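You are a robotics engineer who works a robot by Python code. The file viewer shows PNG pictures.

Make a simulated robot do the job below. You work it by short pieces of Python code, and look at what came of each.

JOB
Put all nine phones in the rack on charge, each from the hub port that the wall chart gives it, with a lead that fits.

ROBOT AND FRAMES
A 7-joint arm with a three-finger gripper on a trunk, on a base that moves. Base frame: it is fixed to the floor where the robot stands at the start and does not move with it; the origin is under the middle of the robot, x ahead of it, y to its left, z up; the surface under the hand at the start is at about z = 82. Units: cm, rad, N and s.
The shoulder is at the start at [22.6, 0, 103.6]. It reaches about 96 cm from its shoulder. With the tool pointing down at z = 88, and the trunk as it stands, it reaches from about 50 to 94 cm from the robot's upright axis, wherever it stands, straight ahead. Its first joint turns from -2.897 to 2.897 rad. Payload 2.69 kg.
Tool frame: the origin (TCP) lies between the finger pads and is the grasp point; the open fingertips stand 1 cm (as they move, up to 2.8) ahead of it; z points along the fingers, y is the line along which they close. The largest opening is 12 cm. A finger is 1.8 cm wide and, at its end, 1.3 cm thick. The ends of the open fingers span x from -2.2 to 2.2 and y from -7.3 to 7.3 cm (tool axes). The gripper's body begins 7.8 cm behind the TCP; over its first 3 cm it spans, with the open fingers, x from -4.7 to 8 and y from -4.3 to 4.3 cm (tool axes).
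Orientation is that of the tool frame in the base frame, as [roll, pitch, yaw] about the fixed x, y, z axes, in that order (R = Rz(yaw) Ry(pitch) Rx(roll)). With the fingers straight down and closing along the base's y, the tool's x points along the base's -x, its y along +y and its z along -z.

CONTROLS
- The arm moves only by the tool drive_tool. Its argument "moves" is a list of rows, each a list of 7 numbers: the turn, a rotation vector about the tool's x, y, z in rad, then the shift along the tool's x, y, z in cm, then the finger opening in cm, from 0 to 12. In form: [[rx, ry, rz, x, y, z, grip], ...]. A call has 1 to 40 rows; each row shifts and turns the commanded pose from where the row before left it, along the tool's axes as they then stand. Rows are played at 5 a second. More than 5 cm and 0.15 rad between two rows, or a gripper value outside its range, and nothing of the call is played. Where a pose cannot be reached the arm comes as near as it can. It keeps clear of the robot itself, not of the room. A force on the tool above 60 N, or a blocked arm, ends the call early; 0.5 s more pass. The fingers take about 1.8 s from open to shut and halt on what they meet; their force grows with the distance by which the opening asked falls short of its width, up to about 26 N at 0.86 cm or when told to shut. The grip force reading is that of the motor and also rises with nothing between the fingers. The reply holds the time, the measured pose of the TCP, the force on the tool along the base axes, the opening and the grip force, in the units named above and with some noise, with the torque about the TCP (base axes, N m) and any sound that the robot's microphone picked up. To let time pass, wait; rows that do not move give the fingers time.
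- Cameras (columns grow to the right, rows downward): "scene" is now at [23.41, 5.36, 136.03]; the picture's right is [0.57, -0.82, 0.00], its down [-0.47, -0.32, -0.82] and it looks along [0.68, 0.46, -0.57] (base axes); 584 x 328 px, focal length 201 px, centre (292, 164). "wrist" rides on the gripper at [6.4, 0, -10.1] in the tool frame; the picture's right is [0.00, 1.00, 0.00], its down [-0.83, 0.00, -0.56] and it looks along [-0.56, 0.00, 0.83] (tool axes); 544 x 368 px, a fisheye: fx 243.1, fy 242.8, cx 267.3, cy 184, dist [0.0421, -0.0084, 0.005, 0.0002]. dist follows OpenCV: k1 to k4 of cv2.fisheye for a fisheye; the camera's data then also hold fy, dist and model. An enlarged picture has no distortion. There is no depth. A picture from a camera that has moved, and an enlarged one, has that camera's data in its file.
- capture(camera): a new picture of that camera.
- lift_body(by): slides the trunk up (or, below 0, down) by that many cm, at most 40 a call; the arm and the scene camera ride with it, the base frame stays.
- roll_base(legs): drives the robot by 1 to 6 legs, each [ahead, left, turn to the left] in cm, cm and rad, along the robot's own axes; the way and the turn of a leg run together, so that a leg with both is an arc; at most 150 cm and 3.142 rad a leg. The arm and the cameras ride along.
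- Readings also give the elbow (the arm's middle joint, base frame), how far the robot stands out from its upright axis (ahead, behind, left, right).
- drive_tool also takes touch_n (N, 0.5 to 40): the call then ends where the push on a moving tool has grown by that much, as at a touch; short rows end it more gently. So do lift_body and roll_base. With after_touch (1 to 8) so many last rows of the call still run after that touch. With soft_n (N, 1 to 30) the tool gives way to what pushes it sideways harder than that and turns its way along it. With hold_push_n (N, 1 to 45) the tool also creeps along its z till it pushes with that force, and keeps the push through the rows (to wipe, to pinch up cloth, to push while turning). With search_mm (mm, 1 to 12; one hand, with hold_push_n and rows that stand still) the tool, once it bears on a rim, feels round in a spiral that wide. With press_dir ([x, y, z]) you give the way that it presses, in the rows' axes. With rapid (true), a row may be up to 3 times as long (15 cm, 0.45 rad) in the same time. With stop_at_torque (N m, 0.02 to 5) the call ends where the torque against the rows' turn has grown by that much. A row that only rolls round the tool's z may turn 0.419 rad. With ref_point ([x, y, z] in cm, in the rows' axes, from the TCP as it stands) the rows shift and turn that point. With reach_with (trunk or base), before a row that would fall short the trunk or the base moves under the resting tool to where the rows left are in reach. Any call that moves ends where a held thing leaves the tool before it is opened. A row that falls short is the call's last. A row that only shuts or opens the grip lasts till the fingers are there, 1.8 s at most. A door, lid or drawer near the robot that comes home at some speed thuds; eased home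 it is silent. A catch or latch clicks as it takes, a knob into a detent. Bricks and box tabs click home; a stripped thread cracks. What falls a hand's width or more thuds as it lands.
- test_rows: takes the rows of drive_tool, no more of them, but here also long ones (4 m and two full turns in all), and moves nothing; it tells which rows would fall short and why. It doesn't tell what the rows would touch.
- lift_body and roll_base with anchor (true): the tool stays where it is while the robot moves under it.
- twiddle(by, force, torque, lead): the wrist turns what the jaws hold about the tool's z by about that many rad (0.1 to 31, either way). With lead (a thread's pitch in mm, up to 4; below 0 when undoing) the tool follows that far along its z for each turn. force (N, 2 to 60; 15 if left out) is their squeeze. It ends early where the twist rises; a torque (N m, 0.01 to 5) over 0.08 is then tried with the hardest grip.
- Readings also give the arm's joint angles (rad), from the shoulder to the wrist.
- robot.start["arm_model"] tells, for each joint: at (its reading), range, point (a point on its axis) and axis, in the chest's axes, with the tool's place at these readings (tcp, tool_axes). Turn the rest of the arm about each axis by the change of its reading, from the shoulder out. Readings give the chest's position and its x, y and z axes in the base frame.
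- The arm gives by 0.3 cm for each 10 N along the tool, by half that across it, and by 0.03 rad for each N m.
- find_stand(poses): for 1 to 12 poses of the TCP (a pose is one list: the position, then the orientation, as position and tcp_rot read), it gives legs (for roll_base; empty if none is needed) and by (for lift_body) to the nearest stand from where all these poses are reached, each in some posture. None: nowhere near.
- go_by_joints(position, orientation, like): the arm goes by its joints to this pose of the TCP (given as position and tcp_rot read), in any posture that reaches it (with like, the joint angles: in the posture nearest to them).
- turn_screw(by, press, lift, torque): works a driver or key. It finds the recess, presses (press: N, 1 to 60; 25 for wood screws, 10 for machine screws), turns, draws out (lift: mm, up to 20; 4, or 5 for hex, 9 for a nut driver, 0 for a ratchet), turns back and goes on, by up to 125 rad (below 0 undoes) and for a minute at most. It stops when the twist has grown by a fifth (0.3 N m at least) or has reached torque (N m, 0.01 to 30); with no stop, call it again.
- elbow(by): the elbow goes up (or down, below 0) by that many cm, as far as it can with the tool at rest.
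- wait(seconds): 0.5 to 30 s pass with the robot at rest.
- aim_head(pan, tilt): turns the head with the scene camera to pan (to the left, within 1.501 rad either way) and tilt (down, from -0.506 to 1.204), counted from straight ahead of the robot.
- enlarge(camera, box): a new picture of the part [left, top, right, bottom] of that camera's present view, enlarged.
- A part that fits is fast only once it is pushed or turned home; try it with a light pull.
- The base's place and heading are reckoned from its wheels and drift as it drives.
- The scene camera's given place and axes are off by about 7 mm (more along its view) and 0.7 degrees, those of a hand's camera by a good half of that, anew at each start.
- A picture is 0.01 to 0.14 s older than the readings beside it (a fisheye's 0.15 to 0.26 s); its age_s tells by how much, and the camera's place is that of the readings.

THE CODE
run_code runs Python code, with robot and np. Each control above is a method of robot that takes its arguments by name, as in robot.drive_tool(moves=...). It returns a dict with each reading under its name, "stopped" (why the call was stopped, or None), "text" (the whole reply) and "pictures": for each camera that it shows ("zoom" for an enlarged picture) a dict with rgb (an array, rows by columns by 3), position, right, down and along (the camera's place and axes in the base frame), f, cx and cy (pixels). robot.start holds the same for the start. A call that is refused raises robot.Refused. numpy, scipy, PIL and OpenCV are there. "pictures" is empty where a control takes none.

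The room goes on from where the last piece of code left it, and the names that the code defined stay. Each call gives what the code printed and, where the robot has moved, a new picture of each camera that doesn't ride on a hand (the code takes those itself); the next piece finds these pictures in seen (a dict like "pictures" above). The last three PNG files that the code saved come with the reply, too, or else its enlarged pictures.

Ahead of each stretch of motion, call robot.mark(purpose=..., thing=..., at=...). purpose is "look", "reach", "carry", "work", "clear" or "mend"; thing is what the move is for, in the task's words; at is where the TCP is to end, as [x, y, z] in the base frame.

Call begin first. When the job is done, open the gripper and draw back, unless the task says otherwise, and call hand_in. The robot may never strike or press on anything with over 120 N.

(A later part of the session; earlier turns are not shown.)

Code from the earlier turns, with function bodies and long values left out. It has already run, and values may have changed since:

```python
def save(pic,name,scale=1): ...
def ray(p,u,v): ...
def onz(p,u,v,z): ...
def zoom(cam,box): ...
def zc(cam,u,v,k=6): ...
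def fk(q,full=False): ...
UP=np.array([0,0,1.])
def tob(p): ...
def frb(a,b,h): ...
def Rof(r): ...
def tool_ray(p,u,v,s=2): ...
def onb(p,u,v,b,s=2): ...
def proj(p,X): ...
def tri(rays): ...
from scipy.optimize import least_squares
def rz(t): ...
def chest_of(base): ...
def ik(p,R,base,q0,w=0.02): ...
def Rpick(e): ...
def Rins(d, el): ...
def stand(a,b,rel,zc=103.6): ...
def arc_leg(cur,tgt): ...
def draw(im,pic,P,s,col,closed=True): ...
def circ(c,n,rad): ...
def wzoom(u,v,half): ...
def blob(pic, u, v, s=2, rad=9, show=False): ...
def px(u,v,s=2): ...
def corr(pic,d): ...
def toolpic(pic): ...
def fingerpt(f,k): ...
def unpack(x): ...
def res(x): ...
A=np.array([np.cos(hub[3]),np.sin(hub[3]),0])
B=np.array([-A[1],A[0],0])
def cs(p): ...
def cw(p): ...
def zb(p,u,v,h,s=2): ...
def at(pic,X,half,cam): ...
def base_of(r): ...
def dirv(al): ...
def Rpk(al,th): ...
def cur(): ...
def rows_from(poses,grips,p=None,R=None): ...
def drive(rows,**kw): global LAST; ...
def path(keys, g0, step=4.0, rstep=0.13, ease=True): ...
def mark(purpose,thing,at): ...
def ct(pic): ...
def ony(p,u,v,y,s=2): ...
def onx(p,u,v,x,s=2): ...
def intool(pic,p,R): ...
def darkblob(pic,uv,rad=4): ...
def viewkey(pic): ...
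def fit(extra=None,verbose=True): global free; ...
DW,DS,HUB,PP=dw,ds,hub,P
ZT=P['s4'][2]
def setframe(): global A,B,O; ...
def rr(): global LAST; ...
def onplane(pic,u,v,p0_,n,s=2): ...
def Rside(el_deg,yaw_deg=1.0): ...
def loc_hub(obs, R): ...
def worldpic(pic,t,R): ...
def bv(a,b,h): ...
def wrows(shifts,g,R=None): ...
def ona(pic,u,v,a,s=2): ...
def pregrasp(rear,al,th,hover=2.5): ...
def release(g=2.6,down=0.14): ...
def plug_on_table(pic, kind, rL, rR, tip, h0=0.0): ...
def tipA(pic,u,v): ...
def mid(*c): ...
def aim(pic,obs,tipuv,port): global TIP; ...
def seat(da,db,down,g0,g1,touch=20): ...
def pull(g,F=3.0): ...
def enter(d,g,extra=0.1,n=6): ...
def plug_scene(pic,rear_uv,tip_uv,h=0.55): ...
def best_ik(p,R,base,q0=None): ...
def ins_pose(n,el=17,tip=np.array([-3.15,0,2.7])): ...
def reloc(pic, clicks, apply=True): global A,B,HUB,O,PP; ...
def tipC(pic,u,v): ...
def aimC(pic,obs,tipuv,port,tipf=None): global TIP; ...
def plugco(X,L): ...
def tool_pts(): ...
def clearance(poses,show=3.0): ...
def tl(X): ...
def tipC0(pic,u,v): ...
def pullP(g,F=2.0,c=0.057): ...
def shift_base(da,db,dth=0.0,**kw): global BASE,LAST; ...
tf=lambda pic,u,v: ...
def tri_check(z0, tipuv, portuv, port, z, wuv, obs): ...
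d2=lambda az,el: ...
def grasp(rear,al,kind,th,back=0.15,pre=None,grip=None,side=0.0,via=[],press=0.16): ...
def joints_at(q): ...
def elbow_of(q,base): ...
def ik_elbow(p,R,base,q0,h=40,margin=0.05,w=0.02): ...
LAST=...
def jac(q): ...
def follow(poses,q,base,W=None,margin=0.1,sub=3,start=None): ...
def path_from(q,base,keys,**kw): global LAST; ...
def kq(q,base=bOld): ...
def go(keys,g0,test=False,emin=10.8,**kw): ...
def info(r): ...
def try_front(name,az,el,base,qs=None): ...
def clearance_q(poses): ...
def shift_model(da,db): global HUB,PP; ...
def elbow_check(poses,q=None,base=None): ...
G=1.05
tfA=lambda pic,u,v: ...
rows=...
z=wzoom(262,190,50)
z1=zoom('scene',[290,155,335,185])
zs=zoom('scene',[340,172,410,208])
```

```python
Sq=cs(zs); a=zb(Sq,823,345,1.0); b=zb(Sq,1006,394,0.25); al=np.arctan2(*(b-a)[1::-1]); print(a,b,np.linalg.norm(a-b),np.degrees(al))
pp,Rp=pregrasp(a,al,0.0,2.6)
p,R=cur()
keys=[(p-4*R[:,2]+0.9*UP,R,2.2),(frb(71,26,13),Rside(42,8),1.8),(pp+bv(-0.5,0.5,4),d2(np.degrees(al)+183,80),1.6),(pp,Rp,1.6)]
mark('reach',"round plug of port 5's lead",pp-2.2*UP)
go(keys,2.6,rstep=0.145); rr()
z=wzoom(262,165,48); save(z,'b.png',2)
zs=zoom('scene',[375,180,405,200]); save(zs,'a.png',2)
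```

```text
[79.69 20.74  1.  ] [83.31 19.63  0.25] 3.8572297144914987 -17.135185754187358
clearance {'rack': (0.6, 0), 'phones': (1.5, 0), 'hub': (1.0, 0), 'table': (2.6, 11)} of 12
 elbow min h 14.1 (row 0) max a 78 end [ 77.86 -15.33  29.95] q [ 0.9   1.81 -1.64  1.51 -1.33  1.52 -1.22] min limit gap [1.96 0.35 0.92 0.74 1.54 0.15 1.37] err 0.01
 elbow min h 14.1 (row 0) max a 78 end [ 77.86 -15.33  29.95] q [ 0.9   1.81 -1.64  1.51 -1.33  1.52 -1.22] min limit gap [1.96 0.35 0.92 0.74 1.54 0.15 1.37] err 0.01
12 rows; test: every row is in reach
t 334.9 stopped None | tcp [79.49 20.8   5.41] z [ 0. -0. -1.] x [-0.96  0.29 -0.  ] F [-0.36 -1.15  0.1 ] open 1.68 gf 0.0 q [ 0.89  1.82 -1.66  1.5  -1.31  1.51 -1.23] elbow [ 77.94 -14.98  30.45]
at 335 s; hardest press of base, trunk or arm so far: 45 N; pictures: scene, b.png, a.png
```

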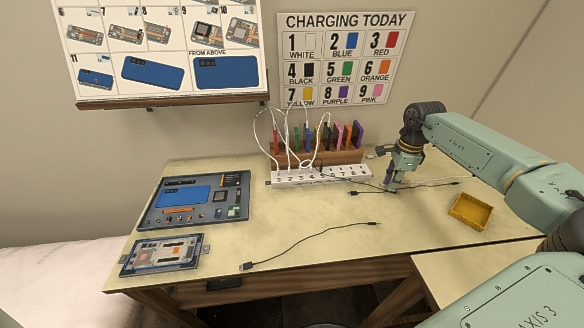

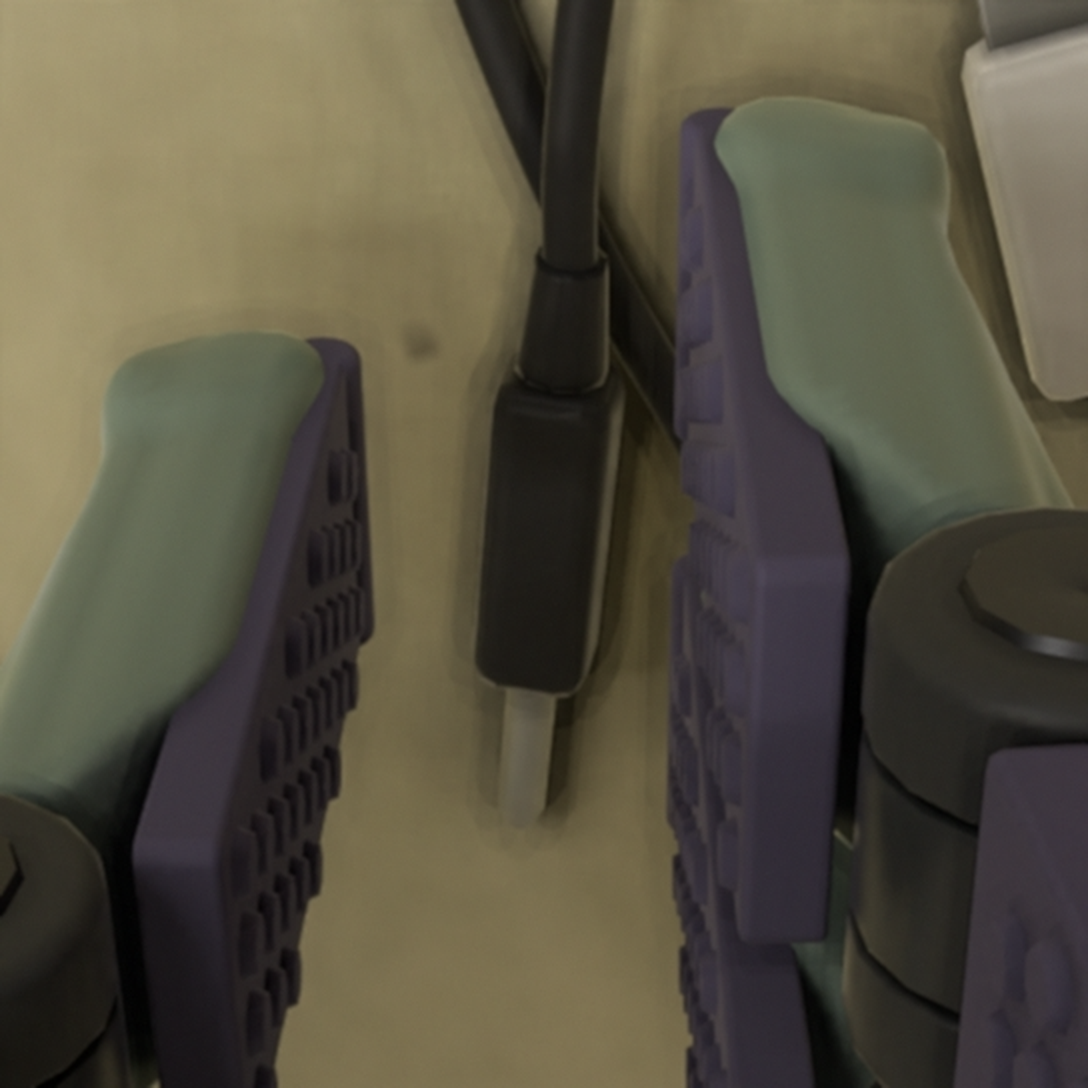

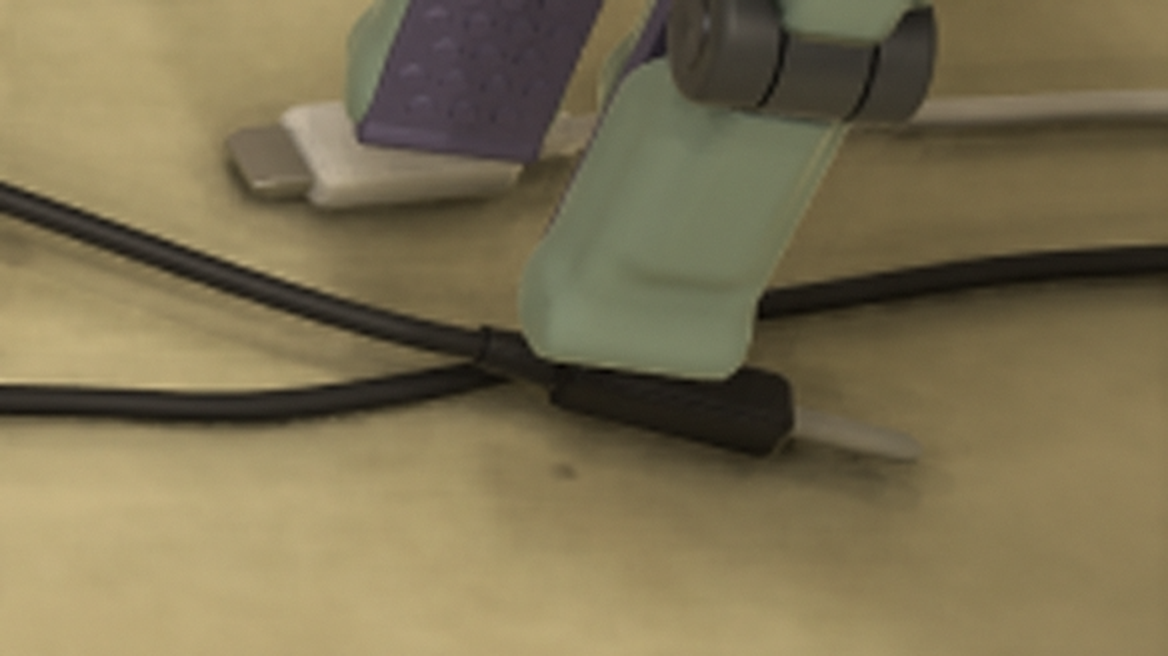

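```python
p,R=cur(); Wq=worldpic(z,p,R); Sq=cs(zs)
spot=onz(Wq,*px(420,342),ZT); off=proj(Sq,spot)-px(566,471); print(tob(spot),zb(Sq,566,471,0))
def tri(wuv,suv):
    f=lambda X:np.r_[(proj(Sq,X)-off-px(*suv))/Sq['f']*np.linalg.norm(X-Sq['position']),(proj(Wq,X)-px(*wuv))/Wq['f']*np.linalg.norm(X-Wq['position'])]
    s=least_squares(f,spot); print(tob(s.x),s.fun); return s.x
t=tri((521,822),(916,453)); s1=tri((572,262),(484,343)); f1=tri((529,690),(775,390))
for hh in (0.8,0.9,1.0):
    a=onz(Wq,*px(552,412),ZT+hh); b=onz(Wq,*px(529,690),ZT+0.78); print(hh,tob(a),tob(b),np.linalg.norm(a-b), np.linalg.norm(onz(Wq,*px(487,480),ZT+hh-0.1)-onz(Wq,*px(618,480),ZT+hh-0.1)))
```

```text
[79.6  19.99  0.  ] [79.67 20.    0.  ]
[83.17 19.53  0.31] [ 0. -0. -0. -0.]
[79.04 21.2   0.75] [ 0. -0.  0. -0.]
[81.7  20.07  0.93] [ 0.04 -0.02 -0.01 -0.06]
0.8 [79.94 20.79  0.8 ] [81.86 20.03  0.78] 2.0607753152415254 0.8300274410920148
0.9 [79.9  20.81  0.9 ] [81.86 20.03  0.78] 2.114064426451934 0.8244813241788538
1.0 [79.85 20.83  1.  ] [81.86 20.03  0.78] 2.1718058089600536 0.8189352072656774
at 335 s; hardest press of base, trunk or arm so far: 45 N; pictures: none, as the robot has not moved
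```

```python
a=onz(Wq,*px(552,412),ZT+0.88); e=t-a; e[2]=0; e/=np.linalg.norm(e); al=np.arctan2(e@B,e@A)
rear=a.copy(); rear[2]=ZT+0.3; print(tob(rear),np.degrees(al))
GK=0.3
r=grasp(rear,al,'K',0.0,back=0.2,pre=1.5,grip=GK,press=0.12)
z=wzoom(262,185,50); save(z,'b.png',2)
zs=zoom('scene',[375,180,405,200]); save(zs,'a.png',2)
```

```text
[79.91 20.8   0.3 ] -21.373236505500774
t 340.5 stopped None | tcp [79.72 20.99  3.18] z [ 0.  0. -1.] x [-0.93  0.36 -0.  ] F [-0.5   0.05  0.  ] open 0.8 gf 13.5 q [ 0.89  1.8  -1.69  1.51 -1.34  1.47 -1.15] elbow [ 77.98 -15.25  29.28]
    ['mean force: [-0.24, 0.06, 0.06]', 'a touch in row 9; it went on from row 12']
at 341 s; hardest press of base, trunk or arm so far: 45 N; pictures: scene, b.png, a.png
```

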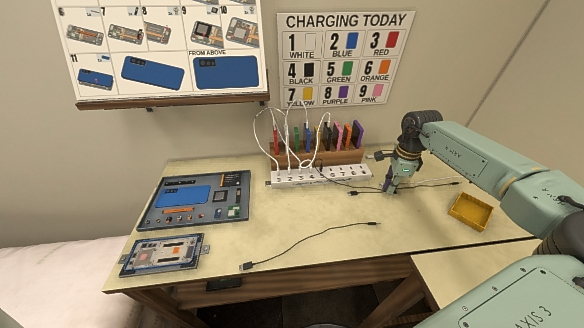

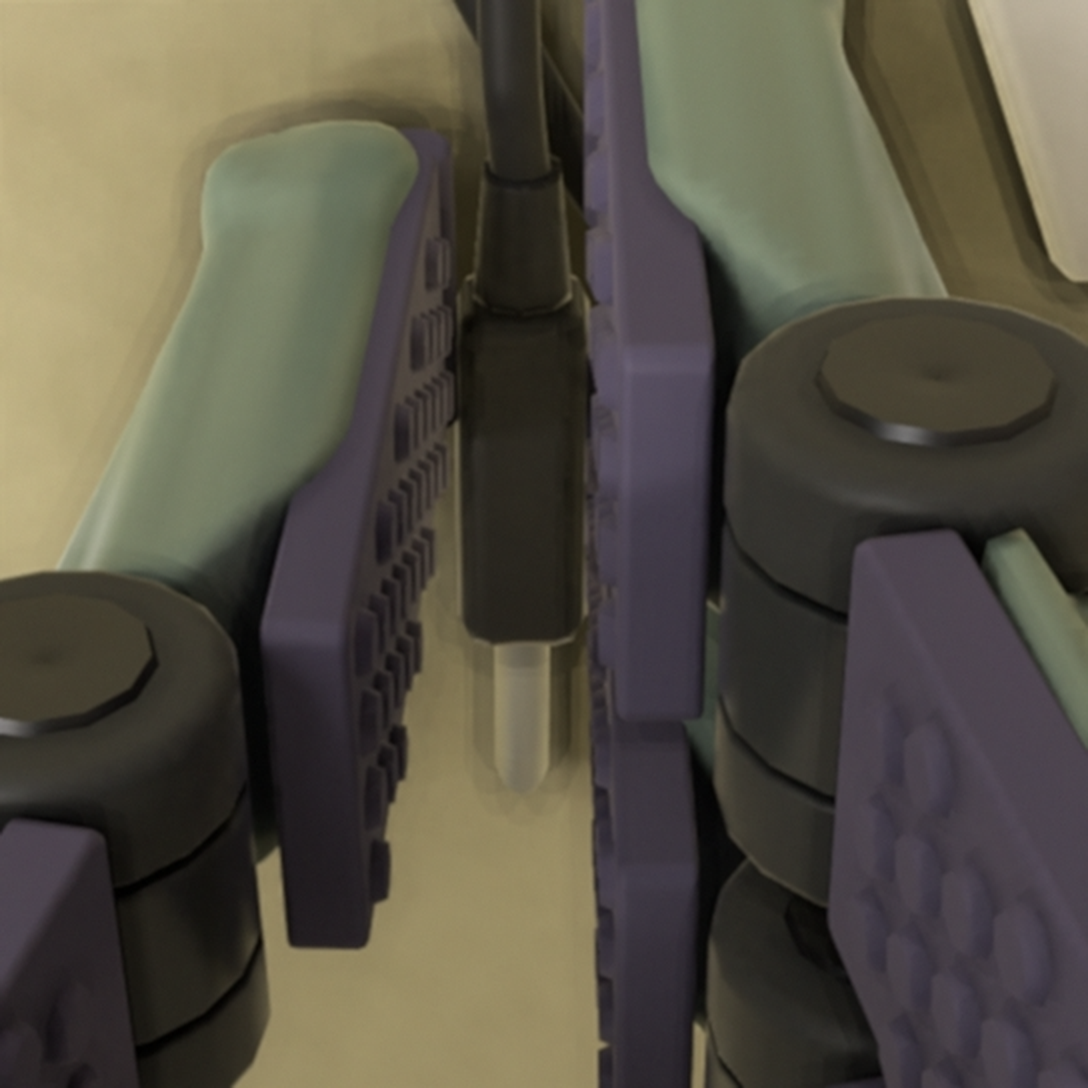

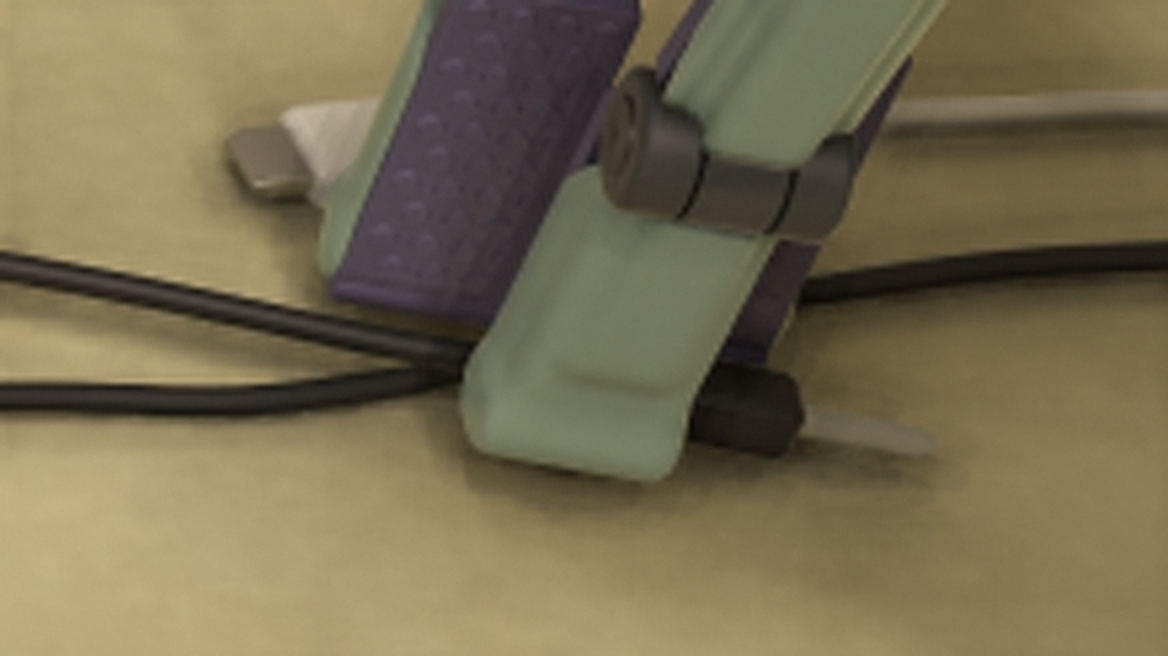

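```python
p,R=cur(); Wq=worldpic(z,p,R); Sq=cs(zs)
t=tri((522,789),(933,442)); TIP=R.T@(t-p); print('TIP',TIP)
print(R.T@(onz(Wq,*px(523,645),ZT+0.8)-p),R.T@(onz(Wq,*px(523,345),ZT+0.9)-p))
Rf=d2(105,10); pf=PP['green']+1.3*UP-0.4*dirv(np.radians(105))-Rf@TIP; print(tob(pf))
keys=[(p+bv(-0.5,0,3),R,GK),(frb(70,19,13),d2(145,68),GK),(frb(58,21,20),d2(116,32),GK),(pf-8*dirv(np.radians(105))+1.6*UP,d2(106,14),GK),(pf-2*dirv(np.radians(105))+0.8*UP,Rf,GK),(pf,Rf,GK)]
rows=go(keys,GK,test=True,step=3.2,rstep=0.12)
rows=go(keys+[(pf-2.7*UP,Rf,GK)],GK,test=True,step=3.2,rstep=0.12)
```

```text
[83.31 19.54  0.44] [-0.01  0.01  0.    0.02]
TIP [-3.85 -0.05  2.74]
[-2.39 -0.02  2.38] [-0.23  0.02  2.28]
[51.14 38.07 20.72]
clearance {'phones': (2.3, 19), 'table': (2.0, 0)} of 20
 elbow min h 18.8 (row 19) max a 80 end [ 78.19 -13.11  18.8 ] q [ 0.84  1.48 -1.43  2.12 -2.53  0.58  0.95] min limit gap [1.52 0.23 0.9  0.24 0.33 0.49 1.85] err 0.01
 elbow min h 17.9 (row 19) max a 80 end [ 78.07 -12.99  17.86] q [ 0.83  1.45 -1.41  2.12 -2.51  0.6   0.91] min limit gap [1.52 0.33 0.9  0.24 0.35 0.49 1.85] err 0.01
20 rows; test: every row is in reach
clearance {'phones': (-0.4, 20), 'table': (2.0, 0)} of 21
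 elbow min h 16.5 (row 20) max a 80 end [ 77.99 -13.33  16.47] q [ 0.84  1.42 -1.47  2.12 -2.6   0.57  0.95] min limit gap [1.52 0.24 0.9  0.24 0.27 0.49 1.85] err 0.01
 elbow min h 15.7 (row 20) max a 80 end [ 77.84 -13.28  15.7 ] q [ 0.84  1.39 -1.46  2.12 -2.58  0.58  0.91] min limit gap [1.52 0.3  0.9  0.24 0.28 0.49 1.85] err 0.01
21 rows; test: every row is in reach
at 341 s; hardest press of base, trunk or arm so far: 45 N; pictures: scene
```

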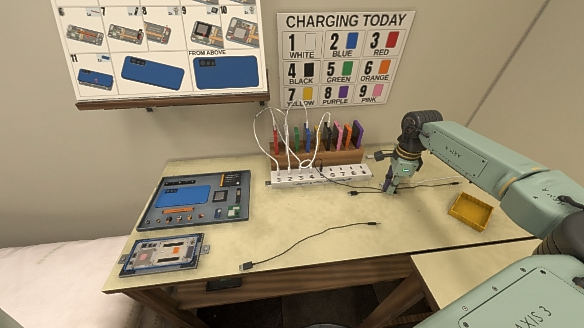

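```python
mark('carry',"port 5's lead to the green phone",pf)
keys=[(p+bv(-0.5,0,3),R,GK),(frb(70,19,13),d2(145,68),GK),(frb(58,21,20),d2(116,34),GK),(pf-8*dirv(np.radians(105))+1.8*UP,d2(106,17),GK)]
go(keys,GK,step=3.2,rstep=0.12); rr()
w=robot.capture(camera='wrist')['pictures']['wrist']; save(w,'b.png',2)
z1=zoom('scene',[245,90,365,185]); save(z1,'a.png',2)
```

```text
clearance {'table': (2.0, 0)} of 17
 elbow min h 27.9 (row 16) max a 79 end [ 79.18 -21.55  27.94] q [ 1.07  1.73 -1.41  2.28 -2.22  0.5   0.93] min limit gap [1.53 0.18 0.9  0.25 0.64 0.49 1.85] err 0.01
 elbow min h 26.2 (row 16) max a 79 end [ 79.42 -21.26  26.25] q [ 1.07  1.68 -1.39  2.28 -2.19  0.54  0.87] min limit gap [1.53 0.31 0.9  0.25 0.67 0.49 1.85] err 0.01
17 rows; test: every row is in reach
t 344.9 stopped None | tcp [53.39 30.33 22.4 ] z [-0.27  0.92 -0.3 ] x [-0.08  0.29  0.96] F [-0.03 -0.14  0.1 ] open 0.8 gf 14.0 q [ 1.07  1.69 -1.39  2.28 -2.18  0.53  0.87] elbow [ 79.4  -21.16  26.76]
at 345 s; hardest press of base, trunk or arm so far: 45 N; pictures: scene, b.png, a.png
```

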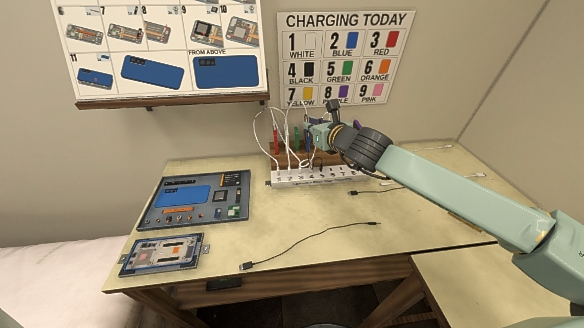

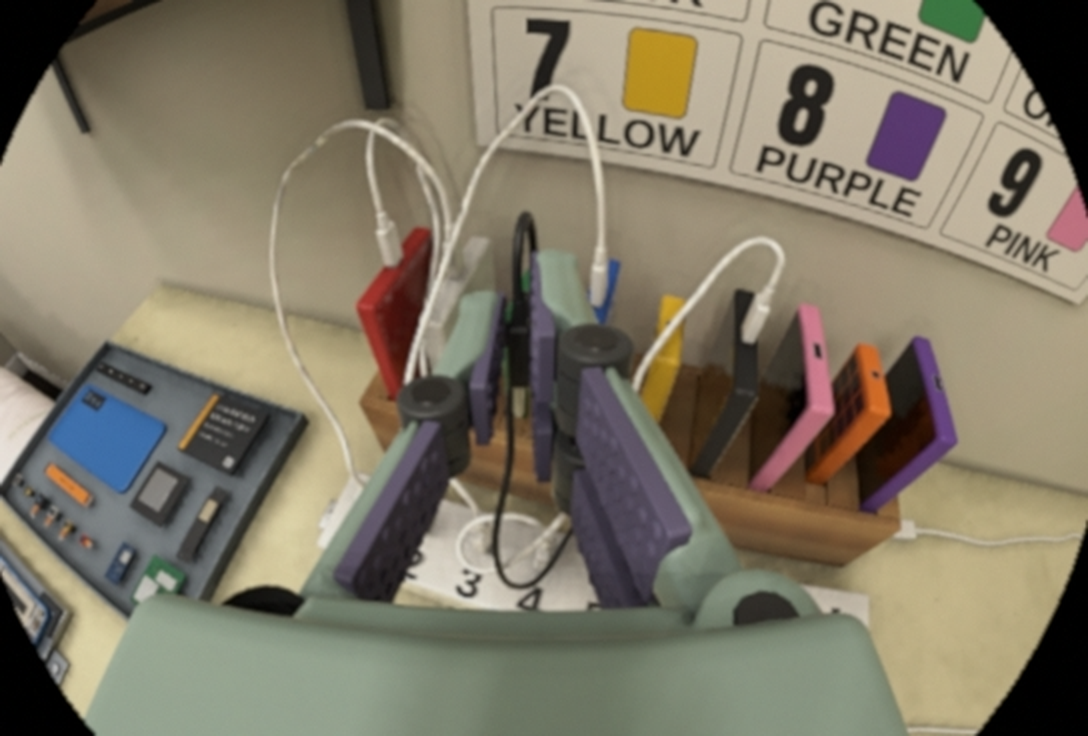

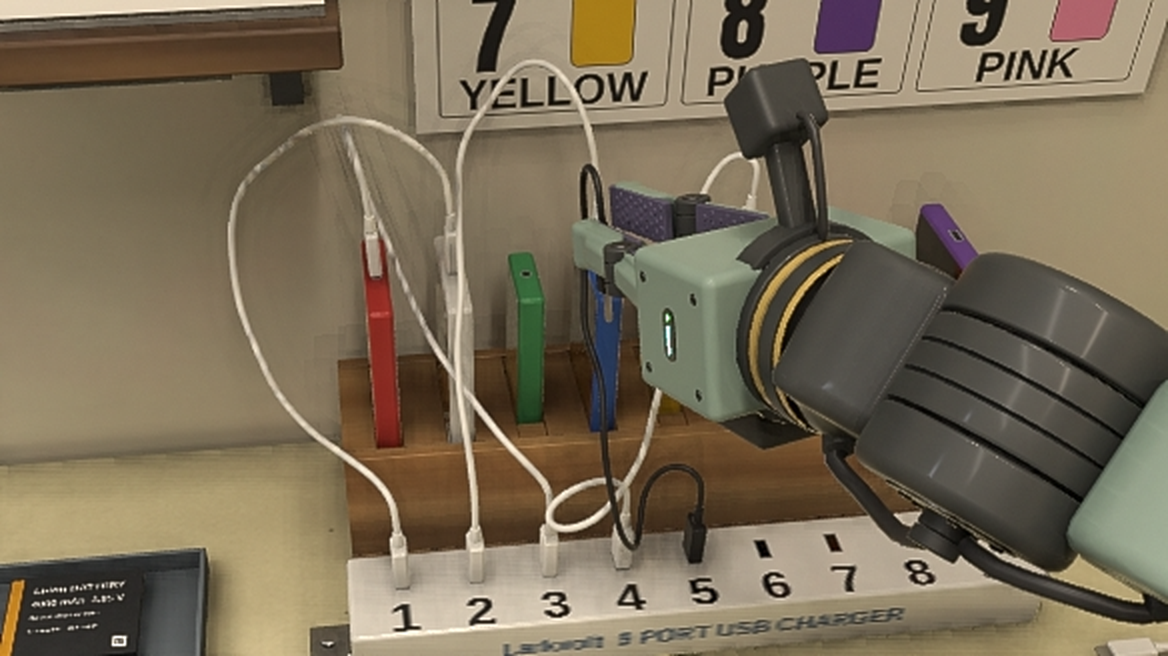

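```python
keys=[(frb(53.3,33.2,22.2),d2(105,14),GK),(frb(52.4,35.8,21.5),d2(105,11),GK),(pf,Rf,GK)]
go(keys,GK,step=1.8,rstep=0.12); rr()
z=wzoom(262,205,50); save(z,'b.png',2)
z1=zoom('scene',[275,105,325,150]); save(z1,'a.png',2)
```

```text
clearance {'phones': (2.3, 6)} of 7
 elbow min h 18.4 (row 6) max a 79 end [ 78.05 -13.14  18.45] q [ 0.83  1.47 -1.42  2.12 -2.52  0.58  0.93] min limit gap [1.81 0.49 1.14 0.31 0.35 1.42 2.07] err 0.00
 elbow min h 18.4 (row 6) max a 79 end [ 78.05 -13.14  18.45] q [ 0.83  1.47 -1.42  2.12 -2.52  0.58  0.93] min limit gap [1.81 0.49 1.14 0.31 0.35 1.42 2.07] err 0.00
7 rows; test: every row is in reach
t 347.2 stopped None | tcp [51.06 38.09 20.88] z [-0.25  0.95 -0.17] x [-0.05  0.16  0.99] F [-0.77  0.12 -0.4 ] open 0.8 gf 13.9 q [ 0.83  1.47 -1.42  2.12 -2.52  0.58  0.93] elbow [ 78.03 -12.97  18.56]
at 348 s; hardest press of base, trunk or arm so far: 45 N; pictures: scene, b.png, a.png
```

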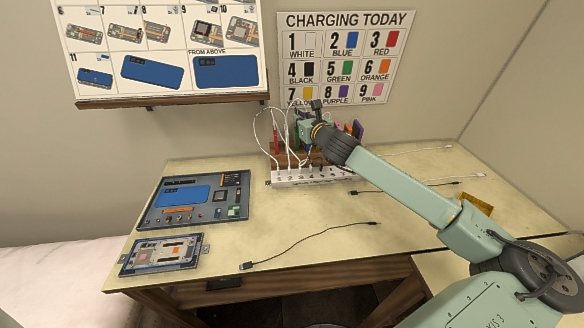

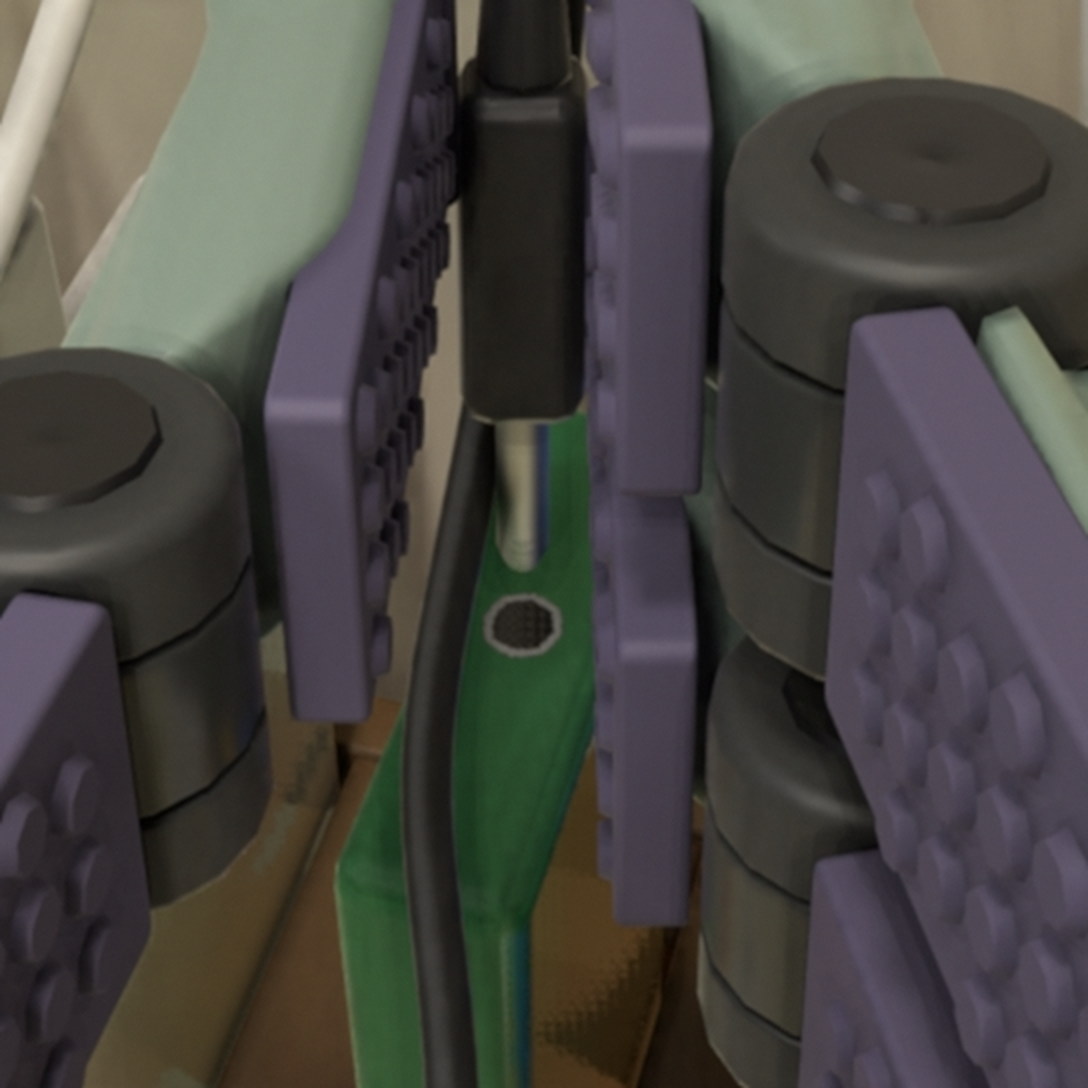

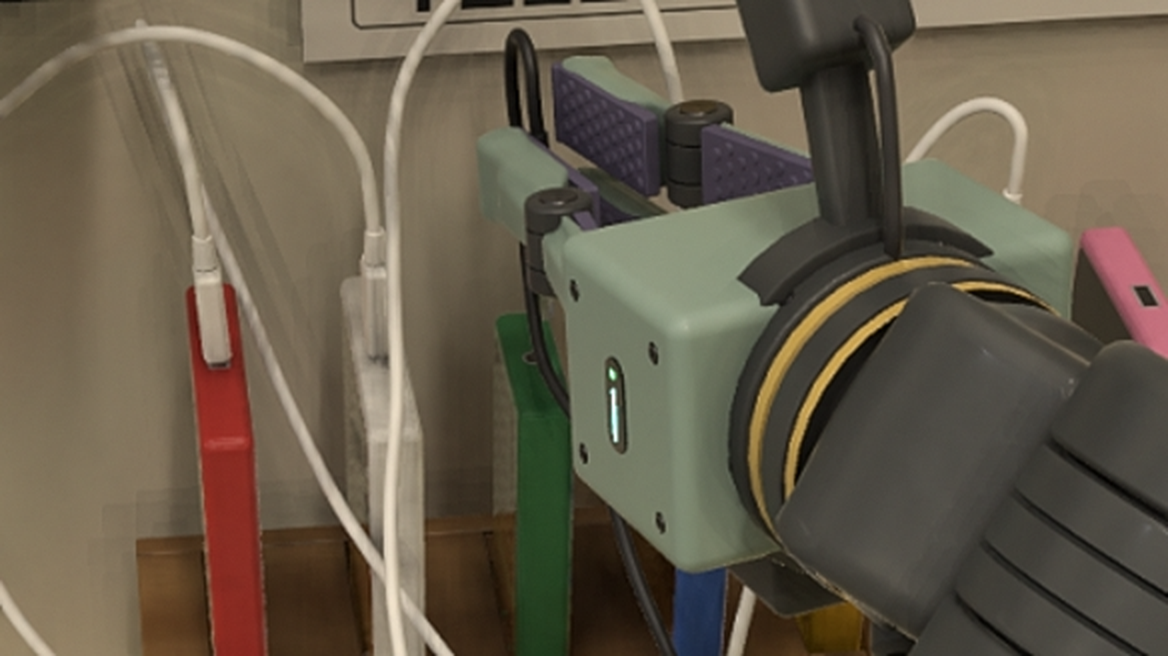

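```python
p,R=cur(); Wq=worldpic(z,p,R); Sq=cs(z1)
S=onz(Wq,*px(523,625),PP['green'][2]); print('socket',tob(S),'tip-socket',tob(p+R@TIP)-tob(S), onz(ct(z),*px(523,570),2.72))
off=proj(Sq,S)-px(536,357); print(off)
cw_=np.array([(480,410),(470,490),(452,600),(433,700),(428,790),(435,900),(445,1000),(450,1085)],float)
cwf=np.c_[np.interp(np.arange(410,1086,3),cw_[:,1],cw_[:,0]),np.arange(410,1086,3)]
def ray(Q,uv):
    d=Q['right']*(uv[0]-Q['cx'])/Q['f']+Q['down']*(uv[1]-Q['cy'])/Q['f']+Q['along']; return np.array(Q['position']),d/np.linalg.norm(d)
for suv in [(525,250),(530,300),(539,355),(552,385),(565,410),(618,520),(640,590),(665,650)]:
    o,dv=ray(Sq,px(*suv)+off); best=[]
    for s_ in np.arange(55,85,0.05):
        X=o+s_*dv; uv=(proj(Wq,X)+.5)*2-.5; best.append((np.linalg.norm(cwf-uv,axis=1).min(),s_,uv))
    e,s_,uv=min(best,key=lambda x:x[0]); print(suv,round(e,1),np.round(uv),tob(o+s_*dv)-tob(S))
```

```text
socket [50.28 40.73 15.15] tip-socket [ 0.22 -0.67  1.47] [-3.86 -0.05  2.72]
[-5.63 -3.1 ]
(525, 250) 78.1 [445. 340.] [-0.35 -0.38  3.15]
(530, 300) 1.6 [469. 489.] [-0.22 -0.41  1.82]
(539, 355) 1.3 [432. 699.] [-0.15 -1.51  0.99]
(552, 385) 1.8 [430. 832.] [ 0.06 -2.26  0.61]
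(565, 410) 0.5 [439. 943.] [ 0.29 -2.82  0.25]
(618, 520) 240.7 [ 641. 1232.] [ 1.66 -2.76 -3.01]
(640, 590) 384.3 [ 769. 1299.] [ 2.51 -1.58 -6.02]
(665, 650) 505.1 [ 887. 1339.] [ 3.5  -0.28 -8.98]
at 348 s; hardest press of base, trunk or arm so far: 45 N; pictures: none, as the robot has not moved
```

```python
mark('mend',"drop the cable off the green phone's top",cur()[0]+bv(1.5,0,0.3))
drive(wrows([(0.4,0,0.15),(0.6,0,0.15),(0.5,0,0),(0,0,0),(0,0,0)],GK)); rr()
z=wzoom(255,215,55); save(z,'b.png',2)
z1=zoom('scene',[275,105,325,150]); save(z1,'a.png',2)
```

```text
t 348.7 stopped None | tcp [52.61 38.14 21.04] z [-0.25  0.95 -0.17] x [-0.05  0.16  0.99] F [ 0.15 -0.26 -0.4 ] open 0.8 gf 14.1 q [ 0.86  1.49 -1.43  2.1  -2.48  0.54  0.91] elbow [ 78.49 -13.95  19.  ]
    ['mean force: [-0.03, -0.12, 0.27]']
at 349 s; hardest press of base, trunk or arm so far: 45 N; pictures: scene, b.png, a.png
```

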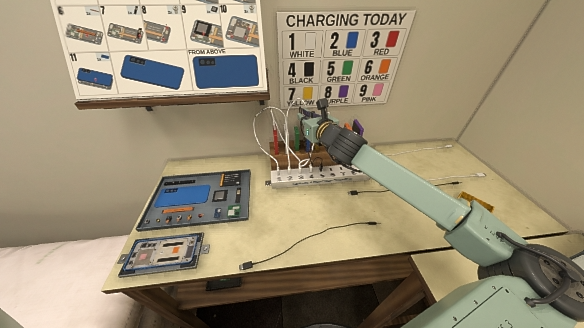

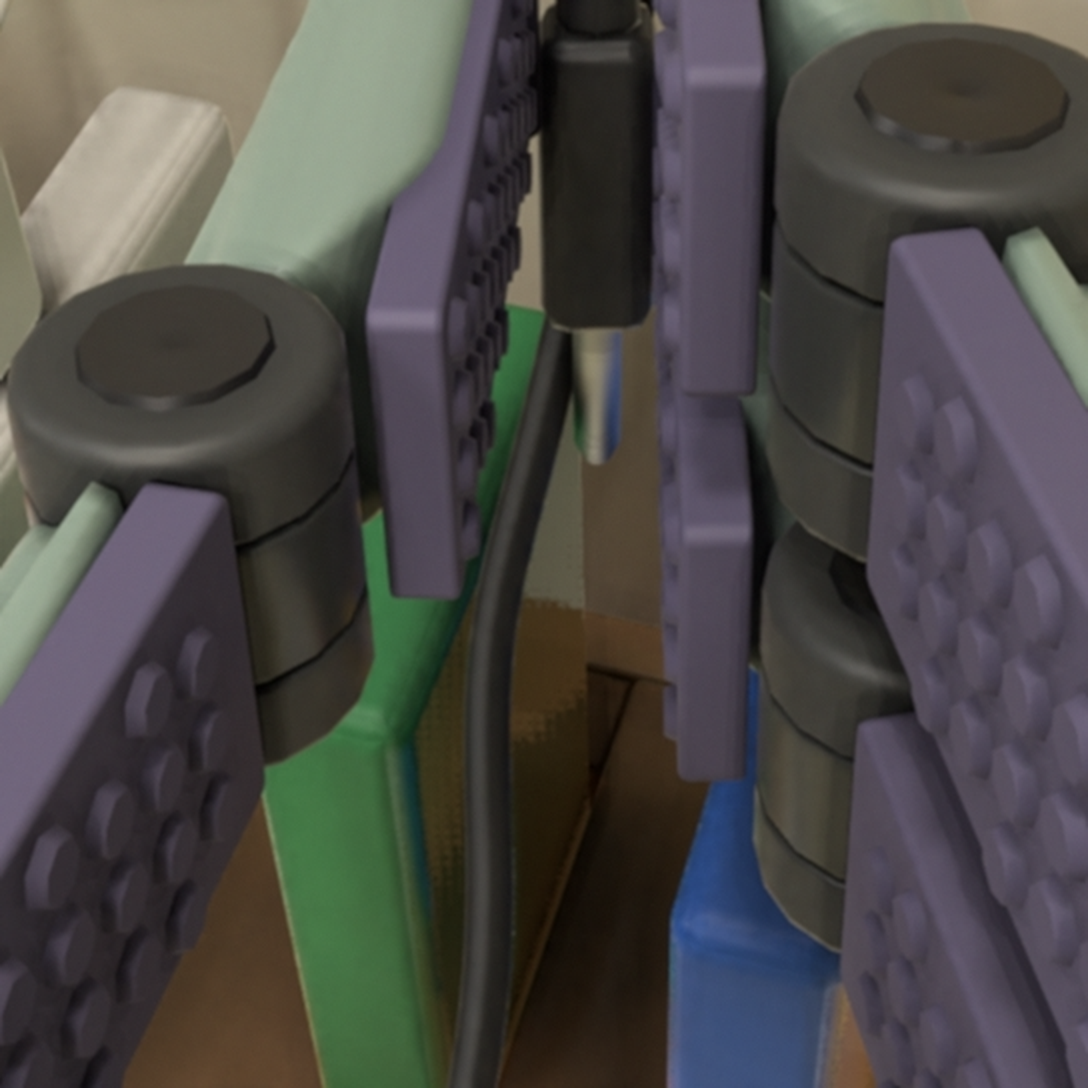

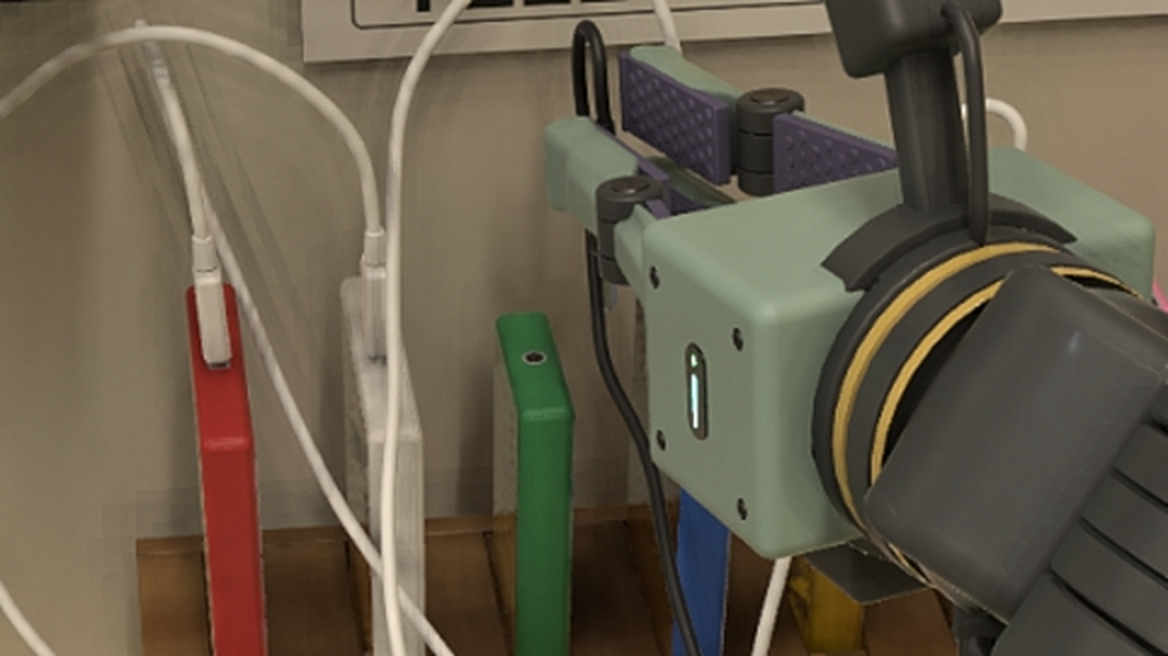

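```python
p,R=cur(); Wq=worldpic(z,p,R); Sq=cs(z1)
off=proj(Sq,S)-px(535,357)
def curve3d(Wq,wpts,Sq,spts,off,ref):
    cw_=np.array(wpts,float); tt=np.linspace(0,len(cw_)-1,400); cwf=np.c_[np.interp(tt,np.arange(len(cw_)),cw_[:,0]),np.interp(tt,np.arange(len(cw_)),cw_[:,1])]
    for suv in spts:
        o,dv=ray(Sq,px(*suv)+off); best=[]
        for s_ in np.arange(45,90,0.05):
            X=o+s_*dv; uv=(proj(Wq,X)+.5)*2-.5; best.append((np.linalg.norm(cwf-uv,axis=1).min(),s_,uv))
        e,s_,uv=min(best,key=lambda x:x[0]); print(suv,round(e,1),np.round(uv),tob(o+s_*dv)-tob(ref))
curve3d(Wq,[(560,330),(545,410),(520,500),(497,600),(488,720),(490,850),(485,950),(472,1085)],Sq,[(592,240),(597,300),(603,360),(625,405),(645,445),(660,500),(675,580)],off,S)
def tri2(Wq,wuv,Sq,suv,off):
    f=lambda X:np.r_[(proj(Sq,X)-off-px(*suv))/Sq['f']*np.linalg.norm(X-Sq['position']),(proj(Wq,X)-px(*wuv))/Wq['f']*np.linalg.norm(X-Wq['position'])]
    s=least_squares(f,cur()[0]); return s.x,s.fun
X,e=tri2(Wq,(597,462),Sq,(611,310),off); print('tip',tob(X)-tob(S),e,R.T@(X-p))
w=robot.capture(camera='wrist')['pictures']['wrist']; save(w,'b.png',2)
z2=zoom('scene',[280,130,345,185]); save(z2,'a.png',2)
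```

```text
(592, 240) 68.9 [528. 269.] [ 1.24 -0.46  3.34]
(597, 300) 0.7 [538. 437.] [ 1.35 -0.73  1.9 ]
(603, 360) 0.9 [495. 636.] [ 1.35 -1.85  0.94]
(625, 405) 1.1 [490. 826.] [ 1.69 -3.06  0.44]
(645, 445) 0.4 [ 479. 1011.] [ 1.98 -4.22  0.05]
(660, 500) 85.0 [ 534. 1143.] [ 2.37 -4.36 -1.41]
(675, 580) 227.6 [ 652. 1224.] [ 3.01 -3.5  -4.38]
tip [ 1.73 -0.5   1.47] [-0.01 -0.    0.    0.01] [-4.01 -0.06  2.9 ]
at 349 s; hardest press of base, trunk or arm so far: 45 N; pictures: b.png, a.png
```

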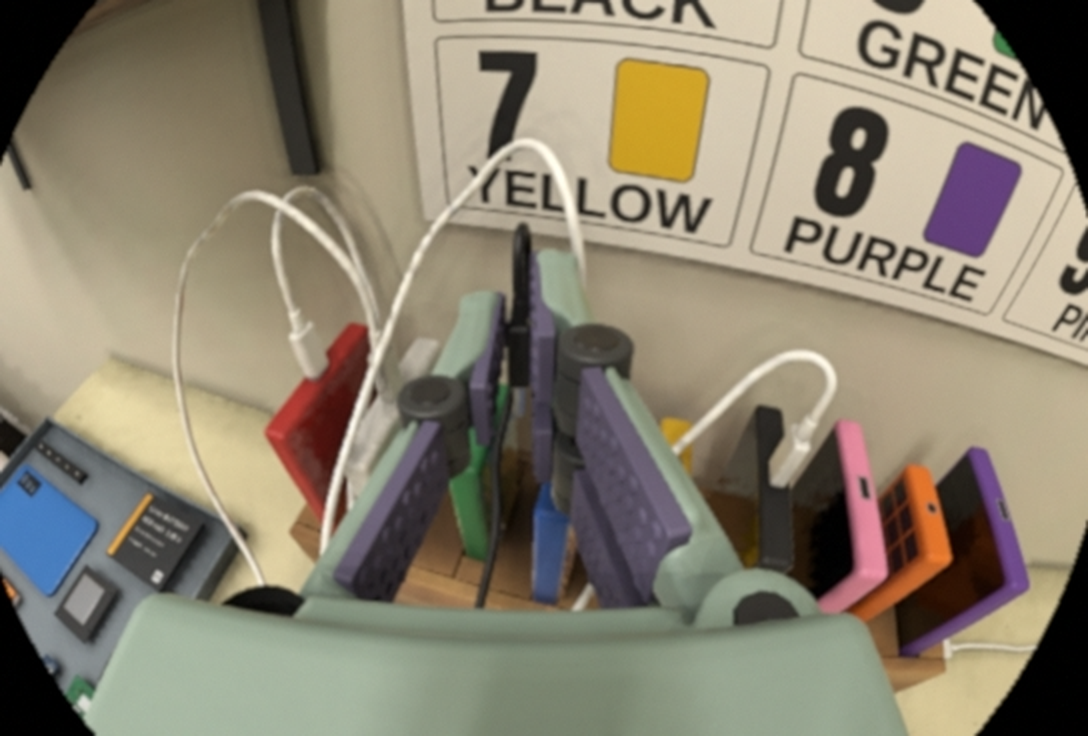

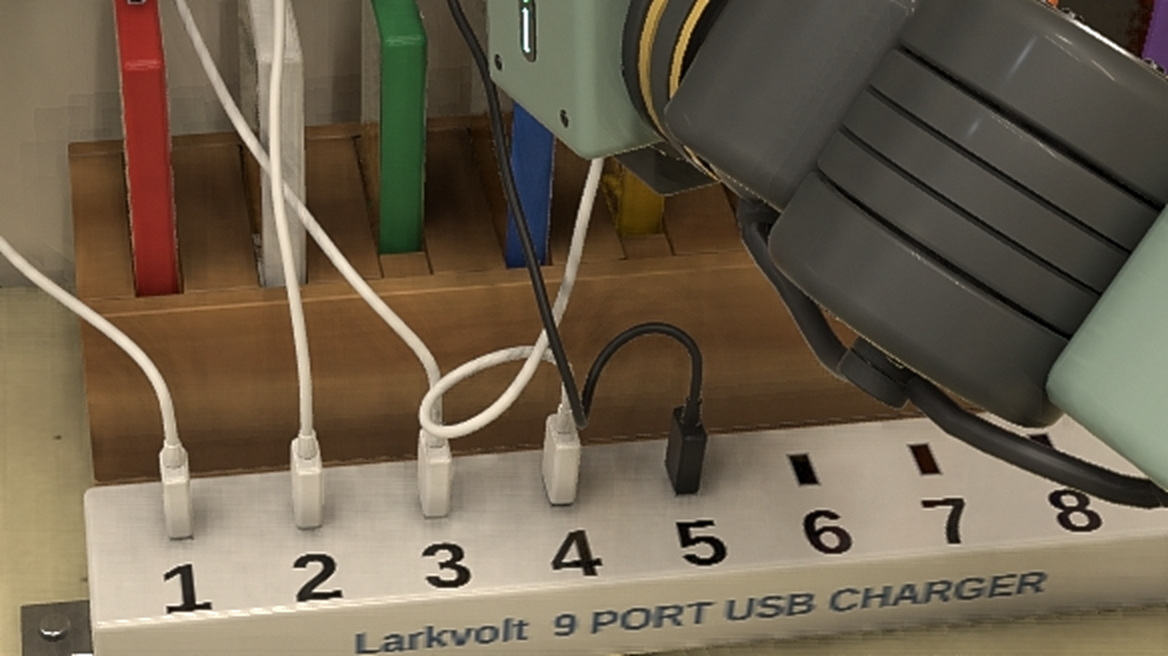

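```python
mark('mend',"hook the cable beside the green phone",cur()[0]+bv(-1.7,0.5,-1.2))
rows=wrows([(-0.5,0.1,0.25),(-0.9,0.15,0.05),(-0.9,0.15,0),(-0.55,0.05,-0.05),(-0.1,0,-0.5),(0,0,-0.6),(0.05,0,-0.3),(0.45,0,0),(0.45,0,0),(0.25,0,0),(0,0,0)],GK)
drive(rows,touch_n=3); rr()
z=wzoom(262,205,40); save(z,'b.png',2)
z1=zoom('scene',[282,118,312,145]); save(z1,'a.png',2)
```

```text
t 352.0 stopped None | tcp [50.85 38.44 19.99] z [-0.25  0.95 -0.17] x [-0.05  0.16  0.99] F [ 0.58 -0.58 -0.4 ] open 0.8 gf 14.0 q [ 0.82  1.45 -1.44  2.11 -2.55  0.59  0.93] elbow [ 77.91 -12.38  17.89]
at 353 s; hardest press of base, trunk or arm so far: 45 N; pictures: scene, b.png, a.png
```

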